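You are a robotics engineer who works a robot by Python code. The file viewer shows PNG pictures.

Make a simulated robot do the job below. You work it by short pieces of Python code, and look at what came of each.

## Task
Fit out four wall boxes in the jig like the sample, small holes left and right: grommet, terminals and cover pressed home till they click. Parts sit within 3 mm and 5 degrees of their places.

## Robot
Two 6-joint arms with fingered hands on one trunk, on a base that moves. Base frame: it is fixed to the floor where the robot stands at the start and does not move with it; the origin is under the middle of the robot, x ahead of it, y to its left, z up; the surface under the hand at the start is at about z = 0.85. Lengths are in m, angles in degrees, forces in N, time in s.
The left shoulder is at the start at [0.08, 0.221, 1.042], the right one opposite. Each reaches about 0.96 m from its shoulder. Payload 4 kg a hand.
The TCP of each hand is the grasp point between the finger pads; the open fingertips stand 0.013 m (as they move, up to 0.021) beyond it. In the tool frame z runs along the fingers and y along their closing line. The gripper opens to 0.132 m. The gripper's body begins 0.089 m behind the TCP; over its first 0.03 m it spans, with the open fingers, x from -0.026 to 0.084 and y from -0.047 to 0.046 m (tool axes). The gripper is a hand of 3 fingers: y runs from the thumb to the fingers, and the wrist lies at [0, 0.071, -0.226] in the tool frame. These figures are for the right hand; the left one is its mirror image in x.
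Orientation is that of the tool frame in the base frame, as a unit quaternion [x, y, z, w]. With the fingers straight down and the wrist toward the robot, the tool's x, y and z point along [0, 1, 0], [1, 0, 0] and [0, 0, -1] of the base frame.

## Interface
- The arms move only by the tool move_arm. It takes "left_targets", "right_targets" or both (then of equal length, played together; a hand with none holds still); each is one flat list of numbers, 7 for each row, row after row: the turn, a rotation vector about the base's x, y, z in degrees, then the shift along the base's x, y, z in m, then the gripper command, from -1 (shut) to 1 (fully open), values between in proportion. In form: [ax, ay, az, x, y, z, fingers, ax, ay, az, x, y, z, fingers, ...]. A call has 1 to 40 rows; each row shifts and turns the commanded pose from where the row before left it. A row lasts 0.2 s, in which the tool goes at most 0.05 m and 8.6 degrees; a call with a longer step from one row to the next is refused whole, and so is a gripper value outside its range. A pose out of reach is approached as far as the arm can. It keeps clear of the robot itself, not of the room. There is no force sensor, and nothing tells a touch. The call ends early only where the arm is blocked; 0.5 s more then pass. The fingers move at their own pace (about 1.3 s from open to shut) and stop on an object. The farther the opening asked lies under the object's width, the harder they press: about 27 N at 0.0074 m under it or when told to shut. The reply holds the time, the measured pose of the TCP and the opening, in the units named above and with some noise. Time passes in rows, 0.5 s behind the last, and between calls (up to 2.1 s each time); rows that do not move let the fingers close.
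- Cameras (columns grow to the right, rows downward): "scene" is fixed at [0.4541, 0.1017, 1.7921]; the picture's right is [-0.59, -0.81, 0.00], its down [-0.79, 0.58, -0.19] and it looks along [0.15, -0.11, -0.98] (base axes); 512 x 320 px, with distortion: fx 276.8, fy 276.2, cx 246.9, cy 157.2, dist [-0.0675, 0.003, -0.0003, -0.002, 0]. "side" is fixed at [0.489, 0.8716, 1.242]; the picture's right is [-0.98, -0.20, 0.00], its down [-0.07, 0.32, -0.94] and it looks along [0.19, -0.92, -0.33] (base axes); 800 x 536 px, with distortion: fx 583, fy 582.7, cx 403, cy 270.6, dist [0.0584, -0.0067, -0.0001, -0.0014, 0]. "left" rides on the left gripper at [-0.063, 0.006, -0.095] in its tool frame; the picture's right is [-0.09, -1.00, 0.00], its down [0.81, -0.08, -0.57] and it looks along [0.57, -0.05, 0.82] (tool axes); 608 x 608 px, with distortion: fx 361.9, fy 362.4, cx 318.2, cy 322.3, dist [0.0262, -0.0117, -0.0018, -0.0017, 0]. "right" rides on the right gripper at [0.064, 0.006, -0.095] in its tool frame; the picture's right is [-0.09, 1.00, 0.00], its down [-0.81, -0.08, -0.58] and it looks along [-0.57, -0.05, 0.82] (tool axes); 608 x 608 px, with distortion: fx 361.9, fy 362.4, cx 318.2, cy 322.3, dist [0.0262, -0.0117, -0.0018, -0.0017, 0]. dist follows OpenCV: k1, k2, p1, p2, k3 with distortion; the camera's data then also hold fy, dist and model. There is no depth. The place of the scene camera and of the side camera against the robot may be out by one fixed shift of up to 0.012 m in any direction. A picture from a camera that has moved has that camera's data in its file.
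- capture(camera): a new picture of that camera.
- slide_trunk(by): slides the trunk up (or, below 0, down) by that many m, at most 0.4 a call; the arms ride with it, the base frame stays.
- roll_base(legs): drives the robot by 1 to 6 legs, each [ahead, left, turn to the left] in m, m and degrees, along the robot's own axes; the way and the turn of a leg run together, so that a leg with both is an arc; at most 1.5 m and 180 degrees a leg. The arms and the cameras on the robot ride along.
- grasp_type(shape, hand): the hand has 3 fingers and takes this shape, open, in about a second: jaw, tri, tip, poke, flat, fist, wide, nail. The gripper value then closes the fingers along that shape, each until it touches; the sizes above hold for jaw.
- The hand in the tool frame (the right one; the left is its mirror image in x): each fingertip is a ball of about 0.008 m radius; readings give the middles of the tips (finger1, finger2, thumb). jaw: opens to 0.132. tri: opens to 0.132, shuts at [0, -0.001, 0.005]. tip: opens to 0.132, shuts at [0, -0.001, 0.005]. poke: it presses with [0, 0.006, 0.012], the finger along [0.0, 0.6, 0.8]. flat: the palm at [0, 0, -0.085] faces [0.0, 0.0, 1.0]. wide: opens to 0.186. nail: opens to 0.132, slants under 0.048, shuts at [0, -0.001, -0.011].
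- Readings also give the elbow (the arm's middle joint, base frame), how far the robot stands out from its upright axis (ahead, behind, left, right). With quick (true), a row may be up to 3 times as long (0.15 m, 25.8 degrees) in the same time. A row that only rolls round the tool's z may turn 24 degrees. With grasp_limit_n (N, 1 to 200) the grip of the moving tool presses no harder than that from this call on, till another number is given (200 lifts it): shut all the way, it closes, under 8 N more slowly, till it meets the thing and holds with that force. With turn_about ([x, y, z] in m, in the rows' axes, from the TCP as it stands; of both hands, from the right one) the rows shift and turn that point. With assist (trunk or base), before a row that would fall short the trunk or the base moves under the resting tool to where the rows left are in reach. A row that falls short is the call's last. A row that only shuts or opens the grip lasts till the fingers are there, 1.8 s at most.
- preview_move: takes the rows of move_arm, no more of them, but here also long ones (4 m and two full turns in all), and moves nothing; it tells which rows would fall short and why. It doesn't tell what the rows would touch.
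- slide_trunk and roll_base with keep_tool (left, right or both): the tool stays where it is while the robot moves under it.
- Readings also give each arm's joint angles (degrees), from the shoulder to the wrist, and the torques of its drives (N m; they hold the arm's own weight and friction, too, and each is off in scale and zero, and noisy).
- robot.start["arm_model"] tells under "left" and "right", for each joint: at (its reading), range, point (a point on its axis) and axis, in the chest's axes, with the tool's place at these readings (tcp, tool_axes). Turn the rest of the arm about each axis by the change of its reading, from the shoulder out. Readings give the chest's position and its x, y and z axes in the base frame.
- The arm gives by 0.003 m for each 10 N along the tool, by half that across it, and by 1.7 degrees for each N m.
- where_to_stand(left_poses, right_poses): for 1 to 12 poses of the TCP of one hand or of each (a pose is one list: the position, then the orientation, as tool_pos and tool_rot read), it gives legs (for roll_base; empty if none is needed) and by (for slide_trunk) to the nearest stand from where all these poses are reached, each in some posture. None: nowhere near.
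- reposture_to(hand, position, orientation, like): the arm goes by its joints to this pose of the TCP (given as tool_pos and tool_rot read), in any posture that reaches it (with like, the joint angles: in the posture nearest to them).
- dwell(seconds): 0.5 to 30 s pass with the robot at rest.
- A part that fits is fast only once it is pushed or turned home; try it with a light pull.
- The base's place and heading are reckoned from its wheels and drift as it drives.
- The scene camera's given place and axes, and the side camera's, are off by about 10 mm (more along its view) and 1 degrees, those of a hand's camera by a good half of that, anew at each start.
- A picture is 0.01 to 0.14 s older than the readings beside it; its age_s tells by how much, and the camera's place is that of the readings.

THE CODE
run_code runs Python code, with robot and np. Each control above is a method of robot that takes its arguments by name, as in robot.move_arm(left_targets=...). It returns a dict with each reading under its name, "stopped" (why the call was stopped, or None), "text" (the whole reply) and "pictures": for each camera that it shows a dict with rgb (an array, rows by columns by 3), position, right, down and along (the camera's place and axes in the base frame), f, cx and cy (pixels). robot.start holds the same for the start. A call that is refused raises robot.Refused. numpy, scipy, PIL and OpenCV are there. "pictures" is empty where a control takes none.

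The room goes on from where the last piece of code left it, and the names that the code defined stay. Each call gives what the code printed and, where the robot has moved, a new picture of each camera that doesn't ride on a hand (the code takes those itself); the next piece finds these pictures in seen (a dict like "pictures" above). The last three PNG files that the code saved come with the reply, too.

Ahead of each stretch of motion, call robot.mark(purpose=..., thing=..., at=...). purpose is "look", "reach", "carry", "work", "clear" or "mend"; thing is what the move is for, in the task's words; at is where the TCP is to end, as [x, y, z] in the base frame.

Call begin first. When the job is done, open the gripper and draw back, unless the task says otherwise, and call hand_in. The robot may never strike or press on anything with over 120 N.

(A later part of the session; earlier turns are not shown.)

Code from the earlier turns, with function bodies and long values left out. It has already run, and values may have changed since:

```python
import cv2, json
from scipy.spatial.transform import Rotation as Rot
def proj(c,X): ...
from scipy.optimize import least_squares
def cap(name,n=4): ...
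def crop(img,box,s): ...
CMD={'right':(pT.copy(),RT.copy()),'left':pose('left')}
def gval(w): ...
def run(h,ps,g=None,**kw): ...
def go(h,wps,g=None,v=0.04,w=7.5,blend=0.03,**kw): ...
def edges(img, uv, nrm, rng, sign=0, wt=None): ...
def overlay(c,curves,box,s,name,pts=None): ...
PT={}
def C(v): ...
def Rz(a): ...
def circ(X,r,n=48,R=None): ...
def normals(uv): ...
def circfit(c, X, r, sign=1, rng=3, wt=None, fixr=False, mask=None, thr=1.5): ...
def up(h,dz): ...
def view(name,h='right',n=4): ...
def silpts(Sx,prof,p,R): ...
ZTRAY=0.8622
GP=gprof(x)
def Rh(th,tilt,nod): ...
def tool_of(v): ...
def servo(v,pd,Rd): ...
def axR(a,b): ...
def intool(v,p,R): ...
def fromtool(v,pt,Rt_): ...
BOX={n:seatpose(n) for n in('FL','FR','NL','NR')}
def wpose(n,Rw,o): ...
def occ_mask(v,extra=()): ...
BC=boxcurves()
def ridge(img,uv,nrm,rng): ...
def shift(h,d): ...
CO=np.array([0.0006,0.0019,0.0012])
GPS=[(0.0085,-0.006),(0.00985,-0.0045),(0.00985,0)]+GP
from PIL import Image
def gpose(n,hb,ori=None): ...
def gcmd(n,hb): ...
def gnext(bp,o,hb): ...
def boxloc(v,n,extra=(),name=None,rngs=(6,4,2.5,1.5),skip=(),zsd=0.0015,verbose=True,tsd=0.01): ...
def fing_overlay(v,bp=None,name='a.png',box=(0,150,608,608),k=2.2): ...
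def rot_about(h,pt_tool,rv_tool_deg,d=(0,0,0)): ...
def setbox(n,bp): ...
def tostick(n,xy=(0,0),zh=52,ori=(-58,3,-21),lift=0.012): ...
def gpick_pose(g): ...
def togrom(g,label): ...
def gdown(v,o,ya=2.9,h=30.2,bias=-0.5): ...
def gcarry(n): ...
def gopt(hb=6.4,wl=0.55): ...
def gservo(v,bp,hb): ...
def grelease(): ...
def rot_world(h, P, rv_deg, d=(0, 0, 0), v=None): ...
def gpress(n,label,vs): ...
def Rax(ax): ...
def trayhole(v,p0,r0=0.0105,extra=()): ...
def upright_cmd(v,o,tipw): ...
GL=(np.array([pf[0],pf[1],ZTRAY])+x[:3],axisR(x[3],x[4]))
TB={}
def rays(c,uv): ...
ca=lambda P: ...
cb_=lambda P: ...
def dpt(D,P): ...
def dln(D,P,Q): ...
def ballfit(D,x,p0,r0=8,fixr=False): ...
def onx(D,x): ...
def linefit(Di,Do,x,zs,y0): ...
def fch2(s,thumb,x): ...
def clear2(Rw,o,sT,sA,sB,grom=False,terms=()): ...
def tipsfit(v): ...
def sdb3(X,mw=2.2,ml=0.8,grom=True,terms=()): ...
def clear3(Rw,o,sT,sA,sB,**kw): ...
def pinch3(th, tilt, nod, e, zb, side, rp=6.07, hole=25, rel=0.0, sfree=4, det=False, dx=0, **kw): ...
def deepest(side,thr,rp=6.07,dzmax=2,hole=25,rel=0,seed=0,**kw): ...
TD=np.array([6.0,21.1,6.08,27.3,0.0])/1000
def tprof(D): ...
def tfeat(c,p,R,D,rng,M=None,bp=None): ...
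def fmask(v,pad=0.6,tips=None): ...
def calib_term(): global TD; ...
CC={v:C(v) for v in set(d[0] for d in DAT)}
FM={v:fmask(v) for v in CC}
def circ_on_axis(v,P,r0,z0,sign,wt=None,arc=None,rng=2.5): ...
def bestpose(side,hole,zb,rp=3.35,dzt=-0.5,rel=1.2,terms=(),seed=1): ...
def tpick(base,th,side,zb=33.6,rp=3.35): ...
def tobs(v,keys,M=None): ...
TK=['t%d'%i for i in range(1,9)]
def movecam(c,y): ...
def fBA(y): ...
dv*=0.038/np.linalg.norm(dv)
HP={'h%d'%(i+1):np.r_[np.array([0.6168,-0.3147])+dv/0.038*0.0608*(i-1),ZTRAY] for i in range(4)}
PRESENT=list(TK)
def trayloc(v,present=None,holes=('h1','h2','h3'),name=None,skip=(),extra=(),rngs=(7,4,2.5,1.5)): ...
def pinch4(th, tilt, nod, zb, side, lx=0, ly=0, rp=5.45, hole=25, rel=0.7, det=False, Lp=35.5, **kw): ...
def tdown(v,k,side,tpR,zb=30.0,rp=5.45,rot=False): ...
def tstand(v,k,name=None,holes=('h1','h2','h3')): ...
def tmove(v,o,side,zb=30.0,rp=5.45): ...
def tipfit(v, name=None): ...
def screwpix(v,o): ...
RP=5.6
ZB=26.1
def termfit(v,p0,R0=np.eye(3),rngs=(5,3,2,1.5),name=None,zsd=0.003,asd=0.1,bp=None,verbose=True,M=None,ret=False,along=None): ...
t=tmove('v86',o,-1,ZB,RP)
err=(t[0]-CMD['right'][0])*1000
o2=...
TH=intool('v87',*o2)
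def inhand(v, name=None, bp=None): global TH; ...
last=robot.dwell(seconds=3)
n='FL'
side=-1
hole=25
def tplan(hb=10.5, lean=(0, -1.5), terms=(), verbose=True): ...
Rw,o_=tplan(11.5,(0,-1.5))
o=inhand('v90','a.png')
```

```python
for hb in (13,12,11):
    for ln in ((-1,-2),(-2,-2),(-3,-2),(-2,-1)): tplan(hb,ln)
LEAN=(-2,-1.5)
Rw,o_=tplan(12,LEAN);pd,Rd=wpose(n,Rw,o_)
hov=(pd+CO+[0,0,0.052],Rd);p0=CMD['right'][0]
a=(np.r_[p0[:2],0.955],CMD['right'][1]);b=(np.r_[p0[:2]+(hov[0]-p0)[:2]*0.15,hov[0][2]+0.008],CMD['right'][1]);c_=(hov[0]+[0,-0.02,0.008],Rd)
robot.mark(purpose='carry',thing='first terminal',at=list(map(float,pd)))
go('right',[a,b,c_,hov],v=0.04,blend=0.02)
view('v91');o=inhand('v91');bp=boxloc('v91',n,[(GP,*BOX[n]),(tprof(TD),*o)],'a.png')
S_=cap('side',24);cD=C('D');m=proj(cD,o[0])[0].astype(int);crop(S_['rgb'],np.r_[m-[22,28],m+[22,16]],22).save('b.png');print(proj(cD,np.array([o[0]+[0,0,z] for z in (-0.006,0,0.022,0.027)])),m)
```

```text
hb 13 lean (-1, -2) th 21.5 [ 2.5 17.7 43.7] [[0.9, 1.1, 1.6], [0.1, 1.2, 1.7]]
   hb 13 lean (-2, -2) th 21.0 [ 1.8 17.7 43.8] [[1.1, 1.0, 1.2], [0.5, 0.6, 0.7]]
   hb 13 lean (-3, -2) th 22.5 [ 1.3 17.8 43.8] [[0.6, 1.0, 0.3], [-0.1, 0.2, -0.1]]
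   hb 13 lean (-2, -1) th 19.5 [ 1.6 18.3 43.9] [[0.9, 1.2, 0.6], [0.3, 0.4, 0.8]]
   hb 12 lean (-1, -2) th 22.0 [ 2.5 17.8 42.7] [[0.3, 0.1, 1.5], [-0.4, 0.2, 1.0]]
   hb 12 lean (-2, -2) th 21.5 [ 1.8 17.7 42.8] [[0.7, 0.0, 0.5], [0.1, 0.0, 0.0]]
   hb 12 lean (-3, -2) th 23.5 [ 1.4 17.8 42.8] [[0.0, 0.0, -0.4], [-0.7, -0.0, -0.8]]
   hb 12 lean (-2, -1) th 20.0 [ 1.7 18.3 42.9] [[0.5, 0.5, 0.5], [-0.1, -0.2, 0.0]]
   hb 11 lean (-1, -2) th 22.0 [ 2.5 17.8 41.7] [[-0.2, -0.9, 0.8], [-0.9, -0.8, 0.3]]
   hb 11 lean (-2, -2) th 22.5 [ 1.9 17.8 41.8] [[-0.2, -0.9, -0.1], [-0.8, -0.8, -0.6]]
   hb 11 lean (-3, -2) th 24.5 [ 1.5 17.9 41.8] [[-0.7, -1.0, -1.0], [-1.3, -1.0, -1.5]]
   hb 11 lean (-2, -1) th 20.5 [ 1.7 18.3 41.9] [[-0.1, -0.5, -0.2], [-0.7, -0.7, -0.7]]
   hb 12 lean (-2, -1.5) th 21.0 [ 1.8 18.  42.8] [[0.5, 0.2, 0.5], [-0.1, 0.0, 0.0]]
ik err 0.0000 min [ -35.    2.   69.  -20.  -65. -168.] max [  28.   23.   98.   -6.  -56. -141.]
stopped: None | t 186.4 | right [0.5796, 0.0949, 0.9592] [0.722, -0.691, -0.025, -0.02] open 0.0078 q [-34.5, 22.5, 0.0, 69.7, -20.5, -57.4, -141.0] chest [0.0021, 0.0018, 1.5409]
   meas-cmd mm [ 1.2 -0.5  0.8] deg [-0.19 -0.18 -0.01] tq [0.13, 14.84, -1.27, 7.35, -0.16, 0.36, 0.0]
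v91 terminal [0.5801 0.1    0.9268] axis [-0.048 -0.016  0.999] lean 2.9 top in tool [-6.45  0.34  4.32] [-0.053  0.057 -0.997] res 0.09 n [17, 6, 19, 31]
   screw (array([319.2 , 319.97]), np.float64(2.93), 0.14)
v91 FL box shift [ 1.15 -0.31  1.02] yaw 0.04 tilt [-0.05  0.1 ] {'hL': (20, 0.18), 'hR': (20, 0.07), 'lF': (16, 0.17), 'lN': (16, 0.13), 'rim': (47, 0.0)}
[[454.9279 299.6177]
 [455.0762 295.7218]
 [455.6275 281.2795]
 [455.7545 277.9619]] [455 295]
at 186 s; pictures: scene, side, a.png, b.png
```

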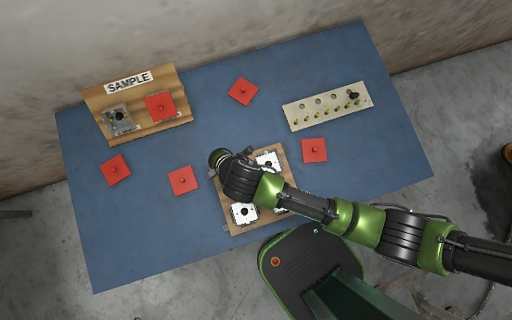

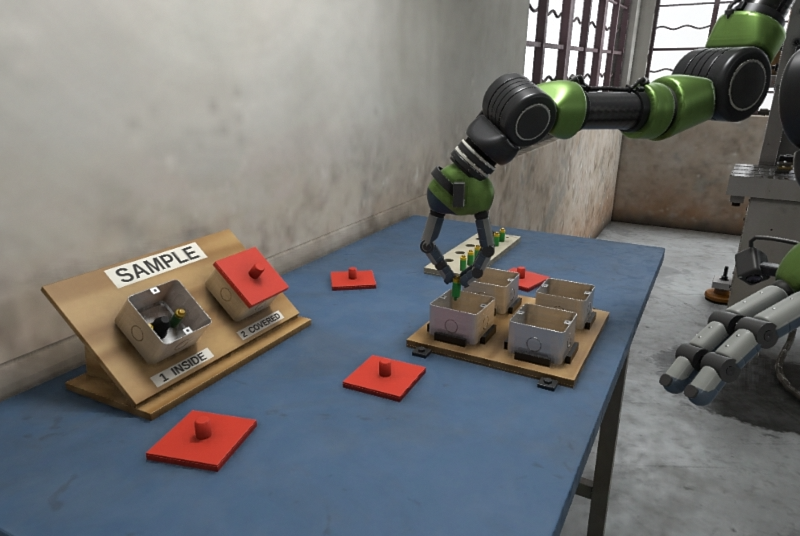

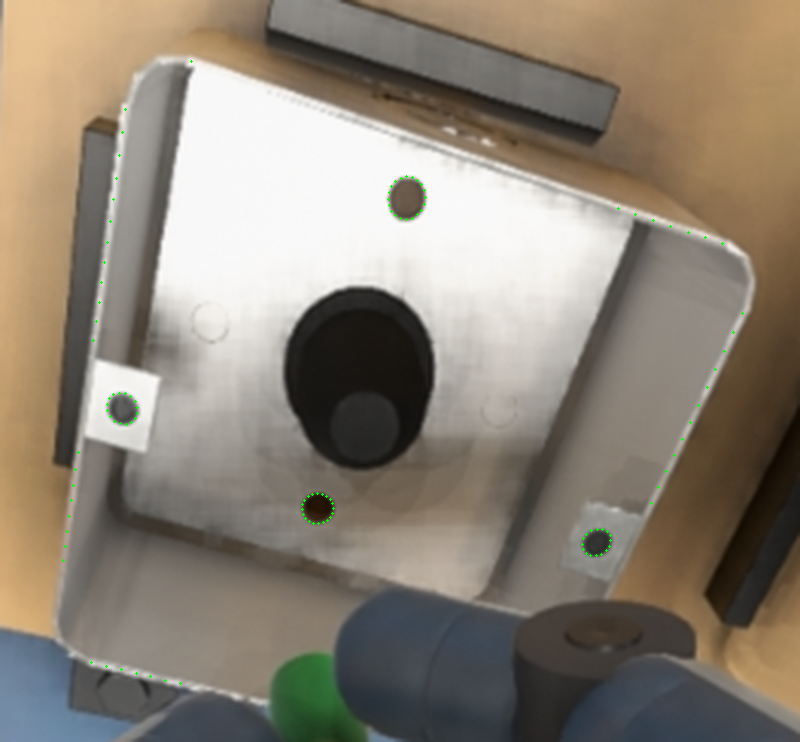

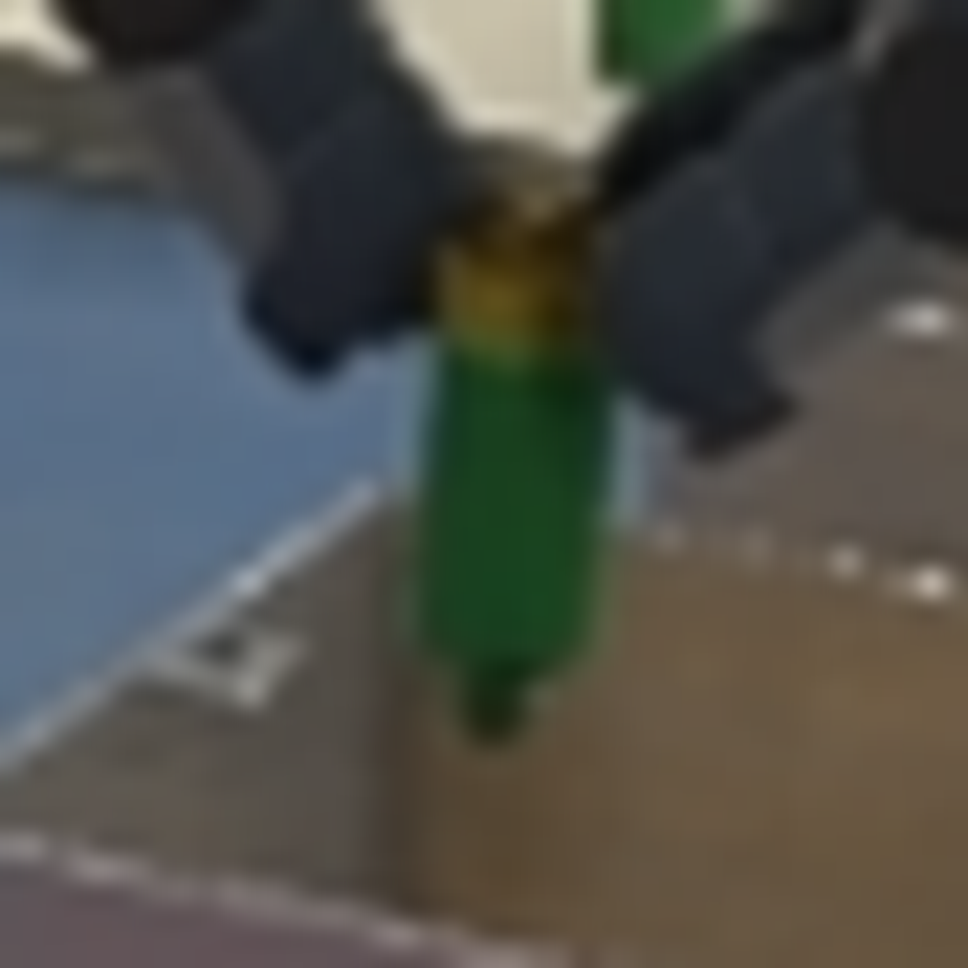

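```python
u_=-dv/0.038;TRY=dict(c=np.r_[(PT['trayFL'][:2]+PT['trayNR'][:2])/2],yaw=np.arctan2(u_[1],u_[0]),a=0.156,b=0.05,ty=0.0,t0=0.0,tp=0.038,hy=0.0,h0=0.0,hp=0.0608,rh=0.0107,rs=0.0033,zs=0.0307)
def tw(T,xy,z=0):
    c_,s_=np.cos(T['yaw']),np.sin(T['yaw']);xy=np.atleast_2d(xy);return np.c_[T['c'][0]+c_*xy[:,0]-s_*xy[:,1],T['c'][1]+s_*xy[:,0]+c_*xy[:,1],ZTRAY+z+0*xy[:,0]]
def tl(T,P): c_,s_=np.cos(T['yaw']),np.sin(T['yaw']);d=np.asarray(P)[:2]-T['c'];return np.array([c_*d[0]+s_*d[1],-s_*d[0]+c_*d[1]])
TRY['t0'],TRY['ty']=tl(TRY,(TB['t1']+TB['t8'])/2);TRY['h0'],TRY['hy']=tl(TRY,(HP['h1']+HP['h4'])/2)
print(TRY,[tl(TRY,PT[k]) for k in('trayFL','trayNL','trayNR')])
tt=np.linspace(0,2*np.pi,36,endpoint=False);CI=np.c_[np.cos(tt),np.sin(tt)]
def tcurves(T,present,holes,screws):
    s=np.linspace(-0.97,0.97,70);s2=np.linspace(-0.92,0.92,30);o={}
    o['e+']=(tw(T,np.c_[s*T['a'],0*s+T['b']]),tw(T,np.c_[s*T['a'],0*s+T['b']+1e-4]),-1);o['e-']=(tw(T,np.c_[s*T['a'],0*s-T['b']]),tw(T,np.c_[s*T['a'],0*s-T['b']-1e-4]),-1)
    o['f+']=(tw(T,np.c_[0*s2+T['a'],s2*T['b']]),tw(T,np.c_[0*s2+T['a']+1e-4,s2*T['b']]),-1);o['f-']=(tw(T,np.c_[0*s2-T['a'],s2*T['b']]),tw(T,np.c_[0*s2-T['a']-1e-4,s2*T['b']]),-1)
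    for k in holes:
        m=np.array([T['h0']+(2.5-int(k[1]))*T['hp'],T['hy']]);o[k]=(tw(T,m+CI*T['rh']),tw(T,m+CI*(T['rh']+1e-4)),1)
    for k in TK:
        m=np.array([T['t0']+(4.5-int(k[1]))*T['tp'],T['ty']])
        if k not in present: o['s'+k]=(tw(T,m+CI*T['rs']),tw(T,m+CI*(T['rs']+1e-4)),1)
        elif k in screws: o[k]=(tw(T,m+CI*0.00285,T['zs']),tw(T,m+CI*0.00295,T['zs']),-1)
    return o
def tmeas(v,c,T,present,holes,screws,rng,extra=()):
    M=fmask(v,1.2)
    for prof,p,R in extra:
        for (r0,z0),(r1,z1) in zip(prof[:-1],prof[1:]): cv2.fillConvexPoly(M,cv2.convexHull(proj(c,np.r_[circ(p+R@[0,0,z0],r0+.002,24,R),circ(p+R@[0,0,z1],r1+.002,24,R)]).round().astype(np.int32)),1)
    M2=M.copy()
    for k in present:
        if (TB[k]-c['position'])@c['along']>0.04: cv2.fillConvexPoly(M2,cv2.convexHull(np.clip(proj(c,np.r_[circ(TB[k],.0075,16),circ(TB[k]+[0,0,.032],.0075,16)]),-999,1600).round().astype(np.int32)),1)
    out={}
    for k,(X,X2,sg) in tcurves(T,present,holes,screws).items():
        fr=((X-c['position'])@c['along'])/np.linalg.norm(X-c['position'],axis=1)>0.65
        if fr.sum()<8: continue
        uv=proj(c,X);tn=np.gradient(uv,axis=0) if k[0] in 'ef' else np.roll(uv,-1,0)-np.roll(uv,1,0);nn=np.c_[tn[:,1],-tn[:,0]];nn/=np.linalg.norm(nn,axis=1,keepdims=True);nn*=np.sign(np.sum(nn*(proj(c,X2)-uv),1))[:,None]
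        ok=fr&(uv>9).all(1)&(uv<598).all(1);iu=np.clip(uv.round().astype(int),0,607);ok&=(M if k[0]=='t' else M2)[iu[:,1],iu[:,0]]==0
        if ok.sum()<8: continue
        E,s=edges(c['rgb'],np.clip(uv,9,598),nn,min(rng,2.5) if k[0]=='t' else rng,sg);ok&=s>4
        if ok.sum()>=(26 if k[0]=='t' else 8): out[k]=(ok,E,nn)
    return out
def tres(c,T,ms,present,holes,screws):
    cur=tcurves(T,present,holes,screws);out=[]
    for k,(ok,E,nn) in ms.items():
        r=np.sum((proj(c,cur[k][0][ok])-E[ok])*nn[ok],1);out.append(r-r.mean() if k[0]=='t' else r)
    return np.concatenate(out)
GLx=[(GPS,*GL)]
VS={'v44':(TK,['h1'],TK,[]),'v45':(TK,['h1'],TK,[]),'v59':(TK,['h1','h2'],TK,[]),'v62':(TK,['h1','h2'],TK,[]),'v71':(TK,['h1','h2','h3'],TK,[]),'v72':(TK,['h1','h2','h3'],TK,[]),'v74':(TK,['h1','h2','h3'],TK,[]),'v76':(TK,['h1','h2','h3','h4'],TK,GLx),'v77':(TK,['h1','h2','h3','h4'],TK,GLx),'v78':(TK,['h1','h2','h3','h4'],TK,GLx),
    'v81':(TK,['h1','h2','h3','h4'],TK[:7],GLx),'v86':(TK,['h1','h2','h3','h4'],TK[:7],GLx),'v87':(TK,['h1','h2','h3','h4'],TK[:7],GLx),'v90':(TK[:7],['h1','h2','h3','h4'],TK[:7],GLx)}
CC.update({v:C(v) for v in VS});KEY=['yaw','a','b','ty','t0','tp','hy','h0','hp','rh','rs','zs'];YC={v:np.zeros(6) for v in VS}
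def unp(y): T=dict(zip(KEY,y[2:2+len(KEY)]));T['c']=y[:2];return T
for rng in (6,3,1.5):
    MS={v:tmeas(v,movecam(CC[v],YC[v]),TRY,*VS[v][:3],rng,VS[v][3]) for v in VS}
    def f(y):
        T=unp(y);Y=y[2+len(KEY):].reshape(-1,6)
        return np.concatenate([np.r_[tres(movecam(CC[v],yy),T,MS[v],*VS[v][:3]),0.6*yy/np.r_[[0.0006]*3,[0.0012]*3]] for v,yy in zip(VS,Y)])
    y0=np.r_[TRY['c'],[TRY[k] for k in KEY],np.concatenate([YC[v] for v in VS])]
    rr=least_squares(f,y0,loss='soft_l1',f_scale=0.3,x_scale=1e-3,max_nfev=8);TRY=unp(rr.x);YC=dict(zip(VS,rr.x[2+len(KEY):].reshape(-1,6)));print(rng,np.median(np.abs(rr.fun)))
print({k:np.round(np.asarray(v_)*1000,2) for k,v_ in TRY.items()})
for v in VS: print(v,(YC[v][:3]*1000).round(2),np.degrees(YC[v][3:]).round(2),list(MS[v]),'%.2f'%np.median(np.abs(tres(movecam(CC[v],YC[v]),TRY,MS[v],*VS[v][:3]))))
```

```text
{'c': array([ 0.5822, -0.3365]), 'yaw': np.float64(1.276991545941685), 'a': 0.156, 'b': 0.05, 'ty': np.float64(0.023152257045743006), 't0': np.float64(0.0006039775091140481), 'tp': 0.038, 'hy': np.float64(-0.026787740588445325), 'h0': np.float64(0.0004410015233106525), 'hp': 0.0608, 'rh': 0.0107, 'rs': 0.0033, 'zs': 0.0307} [array([ 0.1555, -0.05  ]), array([0.1558, 0.0499]), array([-0.1555,  0.05  ])]
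6 0.18094881648707017
3 0.14035655036615108
1.5 0.08222245531028277
{'yaw': np.float64(1277.51), 'a': np.float64(155.28), 'b': np.float64(50.12), 'ty': np.float64(24.05), 't0': np.float64(0.38), 'tp': np.float64(38.09), 'hy': np.float64(-26.0), 'h0': np.float64(-0.17), 'hp': np.float64(60.1), 'rh': np.float64(10.49), 'rs': np.float64(3.56), 'zs': np.float64(30.39), 'c': array([ 583.28, -335.98])}
v44 [ 0.32  0.15 -0.11] [ 0.06  0.03 -0.01] ['e+', 'e-', 't2', 't3', 't4', 't5'] 0.10
v45 [ 1.47 -0.09  0.19] [-0.   -0.01 -0.  ] ['e-'] 0.05
v59 [-0.14  0.34 -0.46] [-0.    0.01 -0.01] ['e+', 'e-', 't4', 't5', 't6'] 0.07
v62 [-0.04 -0.   -0.04] [ 0.04 -0.05  0.04] ['e+', 'e-', 'f-', 't3', 't4', 't5', 't6'] 0.10
v71 [-0.95 -0.03 -0.57] [-0.02 -0.01 -0.01] ['e+', 'e-', 'f-', 't5', 't6', 't7'] 0.06
v72 [0.11 0.08 0.43] [-0.01  0.05  0.02] ['e+', 'e-', 'f-', 't5', 't6', 't7'] 0.10
v74 [-0.07  0.51 -0.31] [-0.01 -0.01  0.07] ['e+', 'e-', 'f-', 'h1', 't4', 't5', 't6', 't7', 't8'] 0.12
v76 [-0.12  0.33 -0.24] [-0.05  0.01  0.03] ['e+', 'e-', 'f-', 'h4', 't4', 't5', 't6', 't7', 't8'] 0.14
v77 [0.37 0.28 0.94] [ 0.09 -0.05  0.03] ['e-', 'f+', 'f-', 'h1', 'h2', 'h3', 'h4', 't8'] 0.07
v78 [-1.19 -0.56  0.5 ] [ 0.11  0.03 -0.05] ['e-', 'f+', 'f-', 'h1', 'h2', 'h3', 'h4', 't7', 't8'] 0.08
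v81 [-0.25 -0.75  0.76] [ 0.05 -0.03 -0.1 ] ['e-', 'f+', 'f-', 'h1', 'h2', 'h3', 'h4', 't7'] 0.06
v86 [ 0.54 -0.12 -0.33] [-0.01 -0.04 -0.04] ['e-', 'f+', 'f-', 'h1', 'h2', 'h3', 'h4', 't7'] 0.07
v87 [ 0.53 -0.09 -0.19] [-0.01 -0.03 -0.04] ['e-', 'f+', 'f-', 'h1', 'h2', 'h3', 'h4', 't7'] 0.07
v90 [-0.54 -0.6   0.13] [0.01 0.03 0.09] ['e-', 'f+', 'f-', 'h1', 'h2', 'h3', 'st8'] 0.07
at 186 s; pictures: none, as the robot has not moved
```

```python
TRY.update(a=0.155,b=0.05,tp=0.038,hp=0.06,ty=0.024,hy=-0.026,rh=0.01047,rs=0.00355,zs=0.03033,h0=0.0,t0=0.0003)
for k in TK: TB[k]=tw(TRY,[TRY['t0']+(4.5-int(k[1]))*TRY['tp'],TRY['ty']])[0]
for i in range(1,5): HP['h%d'%i]=tw(TRY,[(2.5-i)*0.06,TRY['hy']])[0]
if 'C0' not in globals(): C0=C;FIX={}
def C(v): return movecam(C0(v),FIX[v]) if v in FIX else C0(v)
def trayfix(v,present=None,screws=None,holes=('h1','h2','h3','h4'),extra=None,verbose=True):
    present=PRESENT if present is None else present;screws=present if screws is None else screws;extra=GLx if extra is None else extra
    c0=C0(v);y=np.zeros(6)
    for rng in (7,3,1.5):
        ms=tmeas(v,movecam(c0,y),TRY,present,holes,screws,rng,extra)
        rr=least_squares(lambda yy:np.r_[tres(movecam(c0,yy),TRY,ms,present,holes,screws),0.4*yy/np.r_[[0.0008]*3,[0.0012]*3]],y,loss='soft_l1',f_scale=0.3,x_scale=1e-3);y=rr.x
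    FIX[v]=y
    if verbose: print(v,'fix',(y[:3]*1000).round(2),np.degrees(y[3:]).round(2),list(ms),'%.2f'%np.median(np.abs(rr.fun)))
for v in VS: trayfix(v,VS[v][0],VS[v][2],VS[v][1],VS[v][3])
DAT=[]
for v in ('v44','v59','v62','v71','v72','v74','v76','v77','v78','v86'):
    CC[v]=C(v);FM[v]=fmask(v)
    for k in TK:
        u=proj(CC[v],np.array([TB[k],TB[k]+[0,0,0.03]]));d=np.linalg.norm(TB[k]-CC[v]['position'])
        if (u>30).all() and (u<578).all() and d<0.185 and not (v=='v86' and k!='t8'):
            p,R=termfit(v,TB[k],zsd=1e-5,asd=1e-4,verbose=False,M=FM[v]);A,E,kd=tfeat(CC[v],p,R,TD,2,FM[v]);z=(silpts(A,tprof(TD),p,R)-p)[:,2]
            r=circfit(CC[v],p+[0,0,0.0305],0.00285,-1,2.5,thr=3)
            if len(A)>70 and r is not None and r[2]<0.22 and r[3]>0.9: DAT.append((v,k,p,A,E,np.where((kd==2)|(z<0.0003),1,np.where(z>0.027,0.5,0.25)),r[0]))
def f(y):
    pr=tprof(y[:5]);out=[]
    for i,(v,k,p,A,E,w,u) in enumerate(DAT):
        P=np.r_[y[6+2*i:8+2*i],ZTRAY];out.append(np.sum((proj(CC[v],silpts(A,pr,P,np.eye(3)))-E)*A[:,5:7],1)*w);out.append((proj(CC[v],P+[0,0,y[5]])[0]-u)*4);out.append((P-TB[k])[:2]/0.0001*(0.02 if v=='v86' else 1))
    return np.concatenate(out)
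rr=least_squares(f,np.r_[TD,0.0305,np.concatenate([d[2][:2] for d in DAT])],loss='cauchy',f_scale=0.4,x_scale=1e-3,max_nfev=15)
print(len(DAT),rr.x[:6]*1000,np.median(np.abs(rr.fun)));print([(d[0],d[1],((rr.x[6+2*i:8+2*i]-TB[d[1]][:2])*1000).round(2).tolist()) for i,d in enumerate(DAT)])
```

```text
v44 fix [ 0.35  0.06 -0.46] [ 0.06  0.03 -0.01] ['e+', 'e-', 't2', 't3', 't4', 't5'] 0.09
v45 fix [ 1.98  0.36 -0.66] [-0.04  0.   -0.01] ['e+', 'e-', 't2', 't3', 't4', 't5'] 0.10
v59 fix [-0.08  0.41 -0.81] [-0.01  0.   -0.02] ['e+', 'e-', 't4', 't5', 't6'] 0.07
v62 fix [-0.03  0.03 -0.46] [ 0.04 -0.07  0.03] ['e+', 'e-', 'f-', 't3', 't4', 't5', 't6'] 0.10
v71 fix [-0.82  0.33 -0.94] [-0.09 -0.   -0.01] ['e+', 'e-', 'f-', 't5', 't6', 't7'] 0.08
v72 fix [0.24 0.27 0.13] [-0.01  0.05  0.03] ['e+', 'e-', 'f-', 't5', 't6', 't7'] 0.09
v74 fix [-0.03  0.65 -0.73] [ 0.   -0.04  0.07] ['e+', 'e-', 'f-', 'h1', 't4', 't5', 't6', 't7', 't8'] 0.13
v76 fix [-0.04  0.6  -0.56] [-0.05 -0.    0.02] ['e+', 'e-', 'f-', 'h4', 't4', 't5', 't6', 't7', 't8'] 0.13
v77 fix [0.59 0.55 0.72] [ 0.1  -0.05  0.04] ['e-', 'f+', 'f-', 'h1', 'h2', 'h3', 'h4', 't8'] 0.10
v78 fix [-0.93 -0.32  0.34] [ 0.13  0.06 -0.04] ['e-', 'f+', 'f-', 'h1', 'h2', 'h3', 'h4', 't7', 't8'] 0.10
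v81 fix [-0.07 -0.44  0.29] [ 0.06 -0.1  -0.07] ['e-', 'f+', 'f-', 'h1', 'h2', 'h3', 'h4', 't5', 't7'] 0.10
v86 fix [ 0.76  0.17 -0.56] [-0.   -0.04 -0.03] ['e-', 'f+', 'f-', 'h1', 'h2', 'h3', 'h4', 't7'] 0.08
v87 fix [ 0.7   0.23 -0.67] [-0.   -0.1  -0.01] ['e-', 'f+', 'f-', 'h1', 'h2', 'h3', 'h4', 't5', 't7'] 0.10
v90 fix [-0.3  -0.41 -0.44] [ 0.06 -0.01  0.13] ['e-', 'f+', 'f-', 'h1', 'h2', 'h3', 't5', 't6', 'st8'] 0.10
21 [ 6.1102 21.5484  6.1211 26.9104 -0.2222 30.3112] 0.09877061006275266
[('v44', 't2', [0.05, 0.13]), ('v44', 't3', [-0.0, 0.01]), ('v44', 't4', [-0.03, -0.09]), ('v59', 't4', [0.02, 0.05]), ('v59', 't5', [-0.02, -0.05]), ('v59', 't6', [-0.06, -0.2]), ('v62', 't5', [-0.01, -0.02]), ('v62', 't6', [-0.03, -0.2]), ('v71', 't5', [0.01, 0.03]), ('v71', 't6', [-0.01, -0.02]), ('v71', 't7', [-0.05, -0.16]), ('v72', 't6', [-0.02, -0.04]), ('v72', 't7', [-0.06, -0.15]), ('v74', 't7', [-0.02, -0.13]), ('v74', 't8', [-0.05, -0.23]), ('v76', 't6', [-0.04, 0.02]), ('v76', 't7', [-0.06, -0.07]), ('v76', 't8', [-0.09, -0.15]), ('v77', 't8', [0.0, 0.0]), ('v78', 't8', [0.04, -0.0]), ('v86', 't8', [-0.26, 0.8])]
at 186 s; pictures: none, as the robot has not moved
```

```python
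TD=rr.x[:5].copy();ZS=0.0303
def termfit(v,p0,R0=np.eye(3),rngs=(5,3,2,1.5),name=None,zsd=0.003,asd=0.1,bp=None,verbose=True,M=None):
    c=C(v);x=np.zeros(5);pz=lambda y:(p0+y[:3],axR(*y[3:])@R0);M=fmask(v) if M is None else M;pr=tprof(TD)
    t=np.linspace(0,2*np.pi,36,endpoint=False);ST=np.c_[0.00285*np.cos(t),0.00285*np.sin(t),0*t+ZS]
    for it,rng in enumerate(rngs):
        p,R=pz(x);A,E,kd=tfeat(c,p,R,TD,rng,M,bp);z=(silpts(A,pr,p,R)-p)@R[:,2];w=np.where((kd==2)|(z<0.0001),1,np.where(z>0.0267,0.5,0.25))
        uv=proj(c,p+ST@R.T);nn=normals(uv);E2,s2=edges(c['rgb'],uv,nn,min(rng,2),-1);iu=uv.round().astype(int);ok=(s2>4)&(M[iu[:,1],iu[:,0]]==0)&(it>=1)
        if ok.sum()<20: ok[:]=False
        def f(y):
            p,R=pz(y);r2=np.sum((proj(c,p+ST@R.T)-E2)*nn,1)[ok]
            return np.r_[np.sum((proj(c,silpts(A,pr,p,R))-E)*A[:,5:7],1)*w,r2-(np.mean(r2) if len(r2) else 0),y[2]/zsd*0.5,y[3:]/asd*0.5]
        rr=least_squares(f,x,loss='cauchy',f_scale=0.4 if rng<3 else 1,x_scale=[1e-3]*3+[.03]*2);x=rr.x
    p,R=pz(x);tp,tR=tool_of(v)
    if verbose: print(v,'terminal',p,'axis',R[:,2].round(3),'lean %.1f'%np.degrees(np.arccos(R[2,2])),'top in tool',(tR.T@(p+R[:,2]*0.027-tp)*1000).round(2),(tR.T@R[:,2]).round(3),'res %.2f n'%np.median(np.abs(rr.fun)),[int(((kd==0)&(w==1)).sum()),int((w==0.25).sum()),int((kd==2).sum()),int(ok.sum())])
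    if name:
        uv=proj(c,silpts(A,pr,p,R));m=proj(c,p+R@[0,0,.018])[0].astype(int);res=np.abs(rr.fun[:len(A)]/w)
        overlay(c,[(uv[res<.7],'red'),(uv[res>=.7],'cyan'),(proj(c,p+ST@R.T)[ok],'blue')],np.r_[m-60,m+60],5,name)
    return p,R
def screwpix(v,o):
    r=circfit(C(v),o[0]+o[1][:,2]*ZS,0.00283,-1,2.5,thr=3);return (r[0].round(2),round(r[1]*1000,2),round(r[2],2)) if r else None
o=termfit('v86',TB['t8'],zsd=1e-5);o=termfit('v87',o[0]+[0,0,0.0001],zsd=1e-5);TH=intool('v87',*o)
for v in ('v88','v89','v90','v91'): o=inhand(v)
def tstate(v,name='a.png',terms=()):
    o=inhand(v,bp=BOX[n]);ex=[(GP,BOX[n][0]+[0,0,0.0013],BOX[n][1]),(tprof(TD),*o)]+[(tprof(TD)+[(0.004,0.027),(0.004,0.031)],BOX[n][0]+BOX[n][1]@[0,ty/1000,0.0013],BOX[n][1]) for ty in terms]
    bp=boxloc(v,n,ex,name);tp,tR=tool_of(v);tip=bp[1].T@(o[0]-0.006*o[1][:,2]-bp[0])*1000-[0,hole,1.25];ax=bp[1].T@o[1][:,2]
    Rb,ob=bp[1].T@tR,bp[1].T@(tp-bp[0])*1000
    print('   pin tip from hole',tip.round(2),'lean',np.degrees(ax[:2]).round(1),'tcp',ob.round(1),'room',clear3(Rb,ob,12.3,11.6,11.6,terms=terms).round(1),clear3(Rb,ob,14.2,13.2,13.2,terms=terms).round(1))
    return o,bp,tip
def tservo(v,bp,hb,terms=()):
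    Rw,o_=tplan(12.3,LEAN,terms);Rb=Rz(np.degrees(np.arctan2(bp[1][1,0],bp[1][0,0])));hp=bp[0]+bp[1]@[0,hole/1000,0]
    return servo(v,hp+Rb@(o_-[0,hole,0])/1000+[0,0,(hb-12.3)/1000],Rb@Rw)
o,bp,tip=tstate('v91',None);setbox(n,bp)
t=tservo('v91',bp,21)
go('right',[t],v=0.014)
view('v92');o,bp,tip=tstate('v92')
```

```text
v86 terminal [ 0.5217 -0.4553  0.8622] axis [-0.003  0.004  1.   ] lean 0.3 top in tool [-6.06 -0.45  3.44] [-0.035  0.027 -0.999] res 0.09 n [28, 52, 24, 36]
v87 terminal [ 0.5215 -0.4554  0.8623] axis [-0.009  0.027  1.   ] lean 1.6 top in tool [-6.15  0.27  3.43] [-0.051  0.044 -0.998] res 0.12 n [16, 15, 18, 36]
v88 terminal [ 0.5202 -0.4568  0.8651] axis [-0.014  0.038  0.999] lean 2.3 top in tool [-6.17  0.54  3.45] [-0.053  0.053 -0.997] res 0.10 n [16, 14, 18, 33]
   screw (array([319.72, 320.16]), np.float64(2.87), 0.14)
v89 terminal [ 0.5201 -0.4567  0.8652] axis [-0.013  0.037  0.999] lean 2.2 top in tool [-6.17  0.54  3.45] [-0.053  0.052 -0.997] res 0.11 n [16, 14, 18, 33]
   screw (array([319.72, 320.15]), np.float64(2.87), 0.15)
v90 terminal [ 0.5215 -0.455   0.8807] axis [-0.01   0.032  0.999] lean 1.9 top in tool [-6.21  0.53  3.44] [-0.053  0.049 -0.997] res 0.11 n [16, 14, 18, 34]
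   screw (array([319.7 , 320.35]), np.float64(2.91), 0.12)
v91 terminal [0.58   0.0997 0.9277] axis [-0.046 -0.018  0.999] lean 2.8 top in tool [-6.2   0.39  3.45] [-0.051  0.055 -0.997] res 0.10 n [16, 5, 20, 30]
   screw (array([319.2 , 319.97]), np.float64(2.92), 0.14)
v91 terminal [0.58   0.0997 0.9277] axis [-0.046 -0.018  0.999] lean 2.8 top in tool [-6.2   0.39  3.45] [-0.051  0.055 -0.997] res 0.10 n [16, 5, 20, 30]
   screw (array([319.2 , 319.97]), np.float64(2.92), 0.14)
v91 FL box shift [ 1.15 -0.31  1.02] yaw 0.04 tilt [-0.05  0.1 ] {'hL': (20, 0.18), 'hR': (20, 0.07), 'lF': (16, 0.17), 'lN': (16, 0.13), 'rim': (47, 0.0)}
   pin tip from hole [ 0.82 -0.43 57.12] lean [-2.3 -1.9] tcp [ 2.2 17.7 94.3] room [32.1 37.2 32.7] [31.9 36.4 32.9]
   hb 12.3 lean (-2, -1.5) th 20.5 [ 1.5 18.3 42.3] [[0.1, -0.1, 0.0], [-0.4, -0.5, -0.4]]
ik err 0.0000 min [ -35.   23.   60.  -23.  -56. -140.] max [ -35.   24.   68.  -21.  -51. -136.]
stopped: None | t 187.9 | right [0.5785, 0.0954, 0.9128] [0.719, -0.694, -0.027, -0.016] open 0.0078 q [-34.8, 23.8, 0.0, 60.3, -23.0, -50.5, -136.6] chest [0.0021, 0.0019, 1.5409]
   meas-cmd mm [ 0.7 -0.8 -2.2] deg [-0.16  0.03  0.09] tq [-0.51, 16.0, -1.55, 6.98, -0.3, 0.48, 0.03]
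v92 terminal [0.5771 0.1005 0.8833] axis [-0.039 -0.012  0.999] lean 2.3 top in tool [-6.29  0.39  3.45] [-0.052  0.051 -0.997] res 0.12 n [16, 17, 15, 35]
   screw (array([319.16, 320.49]), np.float64(3.02), 0.12)
v92 FL box shift [-0.64  0.42  1.07] yaw 0.20 tilt [ 0.13 -0.08] {'hL': (12, 0.37), 'hR': (20, 0.11), 'lF': (16, 0.11), 'rim': (37, 0.23)}
   pin tip from hole [-1.34 -0.71 12.59] lean [-1.8 -1.2] tcp [ 0.3 17.7 49.9] room [2.3 4.6 1.2] [1.6 3.8 1.8]
at 188 s; pictures: scene, side, a.png
```

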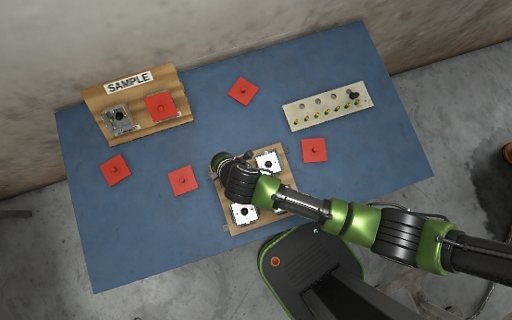

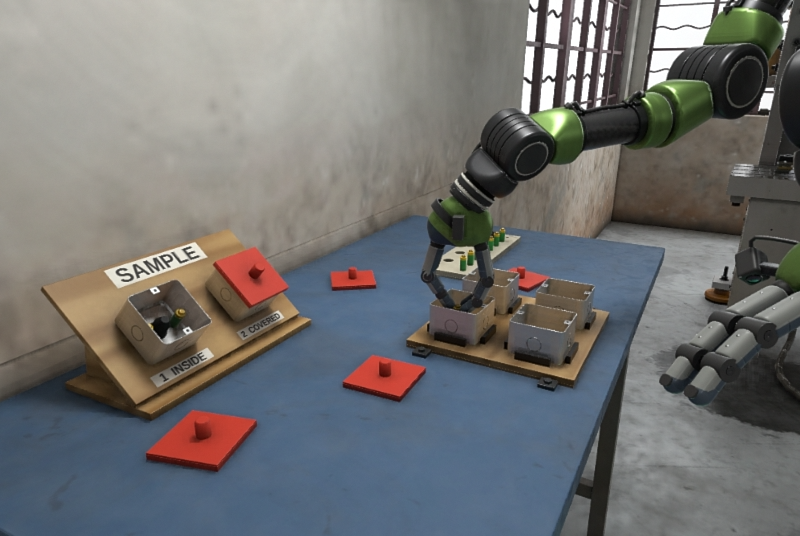

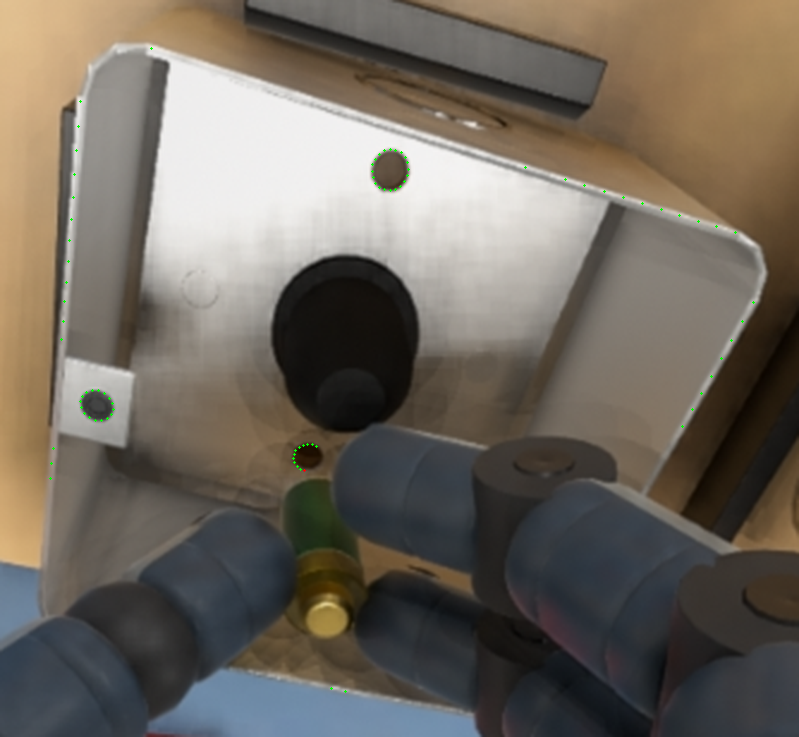

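```python
def tnudge(bp,tip,h,gain=1.0): return shift('right',bp[1]@np.array([-tip[0]*gain,-tip[1]*gain,h-tip[2]])/1000)
go('right',[tnudge(bp,tip,6.2)],v=0.004)
view('v93');o,bp,tip=tstate('v93')
```

```text
ik err 0.0000 min [ -35.   24.   58.  -23.  -50. -136.] max [ -35.   25.   59.  -23.  -49. -136.]
stopped: None | t 188.9 | right [0.5812, 0.0948, 0.9063] [0.72, -0.694, -0.026, -0.016] open 0.0078 q [-34.7, 24.6, 0.0, 58.0, -23.5, -49.1, -136.0] chest [0.0022, 0.0019, 1.5409]
   meas-cmd mm [ 1.9 -1.6 -2.3] deg [-0.24 -0.05  0.17] tq [0.96, 15.99, -1.15, 6.48, 0.0, 0.48, 0.04]
v93 terminal [0.5797 0.1007 0.876 ] axis [-0.036 -0.007  0.999] lean 2.1 top in tool [-6.26  0.34  3.45] [-0.056  0.049 -0.997] res 0.13 n [16, 14, 15, 36]
   screw (array([318.98, 320.53]), np.float64(3.02), 0.14)
v93 FL box shift [-0.27 -0.    0.18] yaw 0.09 tilt [ 0.18 -0.11] {'hL': (5, 0.54), 'hR': (20, 0.07), 'lF': (16, 0.06), 'rim': (41, 0.04)}
   pin tip from hole [0.54 0.53 6.14] lean [-1.8 -0.8] tcp [ 2.2 19.2 43.4] room [-0.4  1.1 -0.2] [-1.   0.8  0.3]
at 189 s; pictures: scene, side, a.png
```

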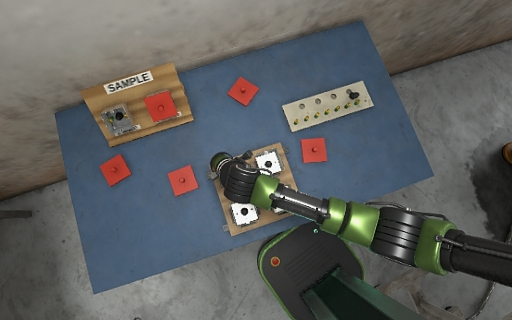

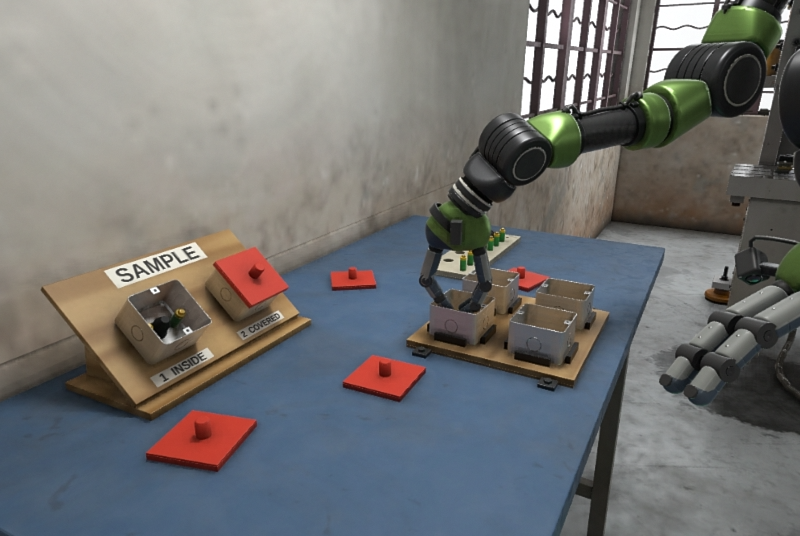

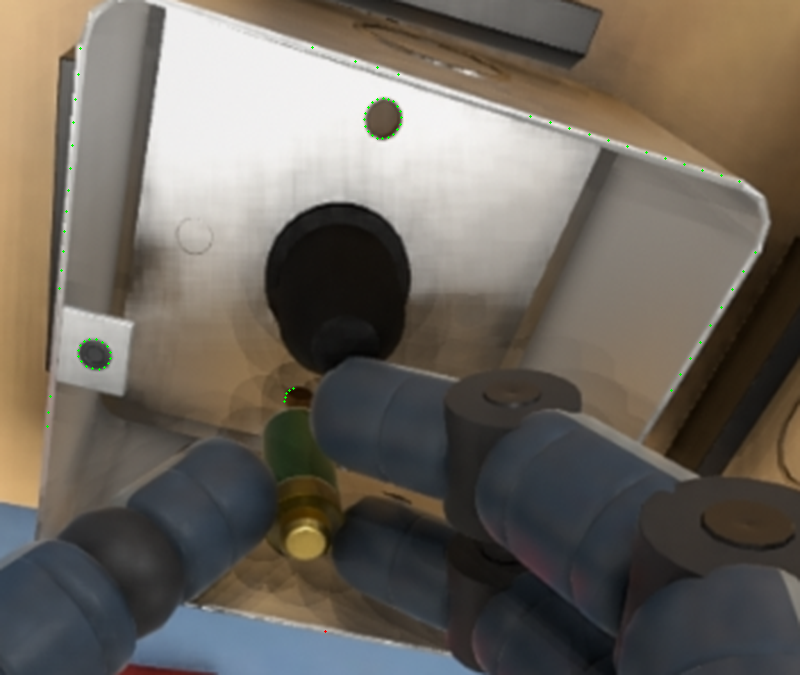

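```python
ims=[]
for v in ('v91','v92','v93'):
    o_=termfit(v,*fromtool(v,*TH),zsd=1e-5,asd=0.05,verbose=False)
    b_=boxloc(v,n,[(GP,BOX[n][0]+[0,0,0.0013],BOX[n][1]),(tprof(TD),*o_)],verbose=True,skip=('hL',))
    c=C(v);hp=b_[0]+b_[1]@[0,0.025,0];m=proj(c,hp)[0].round().astype(int);cg=dict(c);cg['rgb']=255*(np.clip(c['rgb'],0,255)/160).clip(0,1)**0.7
    tipw=o_[0]-0.006*o_[1][:,2];land=np.r_[tipw[:2],hp[2]]
    ims.append(np.array(overlay(cg,[(proj(c,circ(hp,0.00278,30)),'lime'),(proj(c,circ(land,0.0015,16)),'red')],np.r_[m-18,m+18],13,None)))
    r=circfit(c,hp,0.00278,1,2,thr=2,mask=lambda uv,nn:nn[:,1]<(2 if v!='v93' else 0.1));print('   hole fit',(b_[1].T@(r[4]-hp)*1000).round(2),round(r[1]*1000,2),round(r[2],2),r[3])
    hp=b_[0]+b_[1]@[0,-0.025,0];r=circfit(c,hp,0.00278,1,2,thr=2);print('   other hole',(b_[1].T@(r[4]-hp)*1000).round(2),round(r[1]*1000,2))
Image.fromarray(np.hstack(ims)).save('a.png')
```

```text
v91 FL box shift [-0.02  0.06  1.11] yaw 0.06 tilt [0.07 0.11] {'hR': (20, 0.05), 'lF': (16, 0.16), 'lN': (16, 0.12), 'rim': (46, 0.03)}
   hole fit [ 0.18 -0.26  0.  ] 2.67 0.04 1.0
   other hole [0.01 0.   0.  ] 2.77
v92 FL box shift [-0.64  0.46  1.16] yaw 0.21 tilt [ 0.21 -0.1 ] {'hR': (20, 0.09), 'lF': (16, 0.09), 'rim': (36, 0.02)}
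   hole fit [ 0.23 -0.38  0.  ] 2.69 0.06 1.0
   other hole [ 0.    0.01 -0.  ] 2.82
v93 FL box shift [-0.29  0.02  0.16] yaw 0.13 tilt [ 0.2  -0.07] {'hR': (20, 0.06), 'lF': (16, 0.05), 'rim': (40, 0.03)}
   hole fit [ 0.26 -0.38  0.  ] 2.69 0.05 0.5416666666666666
   other hole [-0.  0. -0.] 2.81
at 189 s; pictures: a.png
```

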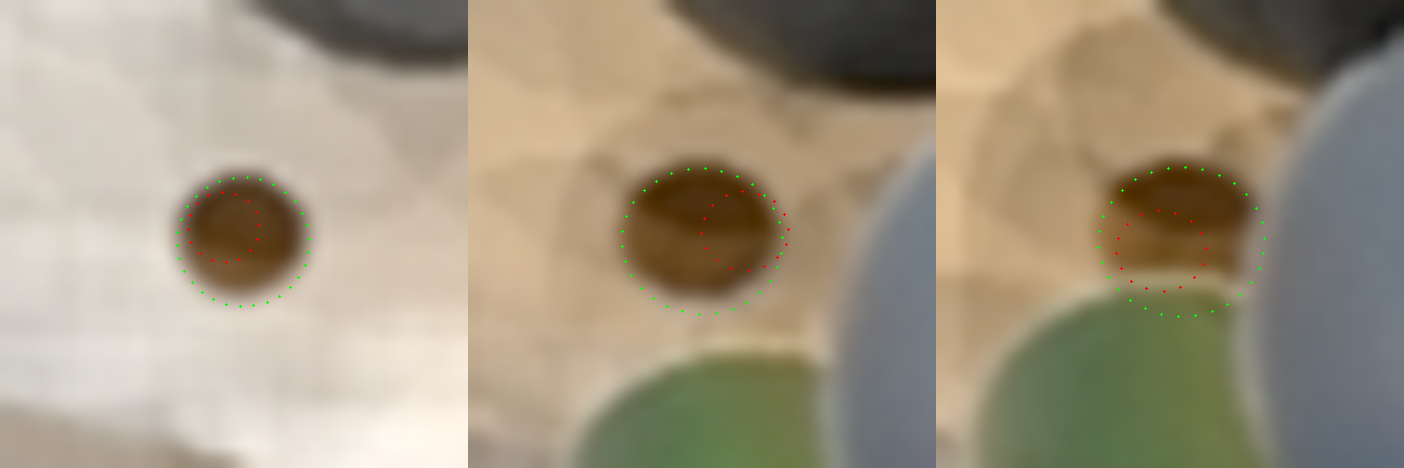

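```python
def boxloc(v,n,extra=(),name=None,rngs=(6,4,2.5,1.5),skip=(),zsd=0.0015,verbose=True,tsd=0.003):
    c=C(v);p0,R0=BOX[n];M=occ_mask(v,extra);x=np.zeros(6);pz=lambda y:(p0+y[:3],Rot.from_rotvec([y[4],y[5],y[3]]).as_matrix()@R0)
    for rng in rngs:
        p,R=pz(x);cb=R.T@(c['position']-p);Q=[];N=[];E=[];Wt=[];tag=[]
        for nm,X,d in BC:
            if nm in skip: continue
            uv=proj(c,p+X@R.T);tn=proj(c,p+(X+1e-4*np.cross([0,0,1],d))@R.T)-uv;nr=np.c_[tn[:,1],-tn[:,0]];nr/=np.linalg.norm(nr,axis=1,keepdims=True)
            nr*=np.sign(np.sum(nr*(proj(c,p+(X+1e-4*d)@R.T)-uv),1))[:,None]
            ok=(uv>8).all(1)&(uv<600).all(1);iu=np.clip(uv.round().astype(int),0,607);ok&=M[iu[:,1],iu[:,0]]==0
            if nm[0]=='h':
                Y=X+(cb-X)*(0.049/cb[2]);ok&=(np.abs(Y[:,:2]).max(1)<0.0355)&~((np.abs(Y[:,0])>0.0265)&(np.abs(Y[:,1])<0.006))
                ok&=np.sum(d*(cb-X),1)/cb[2]>-0.09
            if nm=='rim': e,s=ridge(c['rgb'],uv,nr,rng);ok&=s>12
            else: e,s=edges(c['rgb'],uv,nr,min(rng,3.5) if nm!='hC' else rng,1);ok&=s>(4 if nm[0]!='h' else 2.5)
            Q.append(X[ok]);N.append(nr[ok]);E.append(e[ok]);Wt+=[0.45 if nm=='rim' else 1]*ok.sum();tag+=[nm]*ok.sum()
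        Q,N,E,Wt,tag=np.concatenate(Q),np.concatenate(N),np.concatenate(E),np.array(Wt),np.array(tag)
        def f(y):
            p,R=pz(y);return np.r_[np.sum((proj(c,p+Q@R.T)-E)*N,1)*Wt,0.3*y[2]/zsd,0.3*y[3]/0.02,0.3*y[4:]/tsd]
        rr=least_squares(f,x,loss='cauchy',f_scale=0.3 if rng<3 else 1.0,x_scale=[1e-3]*3+[.02]*3);x=rr.x
    p,R=pz(x);res=np.abs(rr.fun[:len(Q)]/Wt)
    if verbose: print(v,n,'box shift',(x[:3]*1000).round(2),'yaw %.2f'%np.degrees(x[3]),'tilt',np.degrees(x[4:]).round(2),{str(t):(int((tag==t).sum()),round(float(np.median(res[tag==t])),2)) for t in sorted(set(tag))})
    if name:
        uv=proj(c,p+Q@R.T);lo=np.maximum(uv.min(0).astype(int)-20,0);hi=np.minimum(uv.max(0).astype(int)+20,608)
        overlay(c,[(uv[res<0.8],'lime'),(uv[res>=0.8],'red')],np.r_[lo,hi],800/(hi-lo).max(),name)
    return p,R
def holeview(v,o,bp,name='b.png'):
    c=C(v);hp=bp[0]+bp[1]@[0,hole/1000,0];tipw=o[0]-0.006*o[1][:,2];land=np.r_[tipw[:2],hp[2]]
    cg=dict(c);cg['rgb']=255*(np.clip(c['rgb'],0,255)/190).clip(0,1)**0.7;m=proj(c,hp+[0,0,0.018])[0].round().astype(int)
    overlay(cg,[(proj(c,circ(hp,0.00278,30)),'lime'),(proj(c,circ(land,0.0015,16)),'red'),(proj(c,circ(o[0],0.0061,40,o[1])),'cyan')],np.r_[m-50,m+50],7,name)
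    r=circfit(c,hp,0.00278,1,2,thr=2,fixr=True,mask=lambda uv,nn:nn[:,1]<0.15)
    if r: print('   hole by its own edge',(bp[1].T@(r[4]-hp)*1000).round(2)[:2],round(r[2],2),round(r[3],2))
for v in ('v92','v93'): o,bp,tip=tstate(v,None);holeview(v,o,bp)
tq0=np.array(last['right_joint torques'])
t=tnudge(bp,tip+[-0.1,0.15,0],5.2)
run('right',[t])
view('v94');o,bp,tip=tstate('v94');holeview('v94',o,bp)
```

```text
v92 terminal [0.5771 0.1005 0.8833] axis [-0.038 -0.012  0.999] lean 2.3 top in tool [-6.29  0.39  3.45] [-0.052  0.051 -0.997] res 0.12 n [16, 17, 15, 35]
   screw (array([319.16, 320.49]), np.float64(3.02), 0.12)
v92 FL box shift [-0.59  0.35  1.11] yaw 0.16 tilt [ 0.07 -0.16] {'hL': (8, 0.2), 'hR': (13, 0.17), 'lF': (16, 0.12), 'rim': (38, 0.19)}
   pin tip from hole [-1.4  -0.67 12.57] lean [-1.7 -1.2] tcp [ 0.3 17.7 49.8] room [2.2 4.7 1.2] [1.6 3.8 1.8]
   hole by its own edge [ 0.07 -0.11] 0.05 0.54
v93 terminal [0.5797 0.1007 0.876 ] axis [-0.036 -0.007  0.999] lean 2.1 top in tool [-6.26  0.34  3.45] [-0.056  0.049 -0.997] res 0.13 n [16, 14, 15, 36]
   screw (array([318.98, 320.53]), np.float64(3.02), 0.14)
v93 FL box shift [-0.24 -0.05  0.14] yaw 0.09 tilt [ 0.11 -0.13] {'hL': (5, 0.36), 'hR': (12, 0.13), 'lF': (16, 0.06), 'rim': (41, 0.01)}
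   pin tip from hole [0.51 0.56 6.21] lean [-1.7 -0.9] tcp [ 2.2 19.2 43.5] room [-0.3  1.2 -0.2] [-1.   0.9  0.3]
   hole by its own edge [ 0.09 -0.22] 0.09 0.5
stopped: None | t 189.1 | right [0.5813, 0.0946, 0.9061] [0.719, -0.694, -0.026, -0.016] open 0.0078 q [-34.7, 24.6, 0.0, 58.0, -23.5, -49.0, -136.0] chest [0.0021, 0.0019, 1.5409]
   meas-cmd mm [ 2.6 -1.3 -1.5] deg [-0.24 -0.05  0.09] tq [0.27, 15.03, -1.04, 6.57, -0.18, 0.52, 0.01]
v94 terminal [0.5797 0.1005 0.8758] axis [-0.036 -0.006  0.999] lean 2.1 top in tool [-6.26  0.34  3.45] [-0.057  0.049 -0.997] res 0.11 n [16, 14, 15, 36]
   screw (array([318.99, 320.53]), np.float64(3.0), 0.12)
v94 FL box shift [-0.28 -0.13  0.11] yaw 0.05 tilt [ 0.1  -0.16] {'hL': (4, 0.29), 'hR': (12, 0.16), 'lF': (16, 0.08), 'rim': (40, 0.06)}
   pin tip from hole [0.64 0.44 6.09] lean [-1.7 -0.9] tcp [ 2.3 19.  43.4] room [-0.3  1.  -0.1] [-0.9  0.9  0.5]
   hole by its own edge [ 0.03 -0.21] 0.06 0.48
at 189 s; pictures: scene, side, a.png, b.png
```

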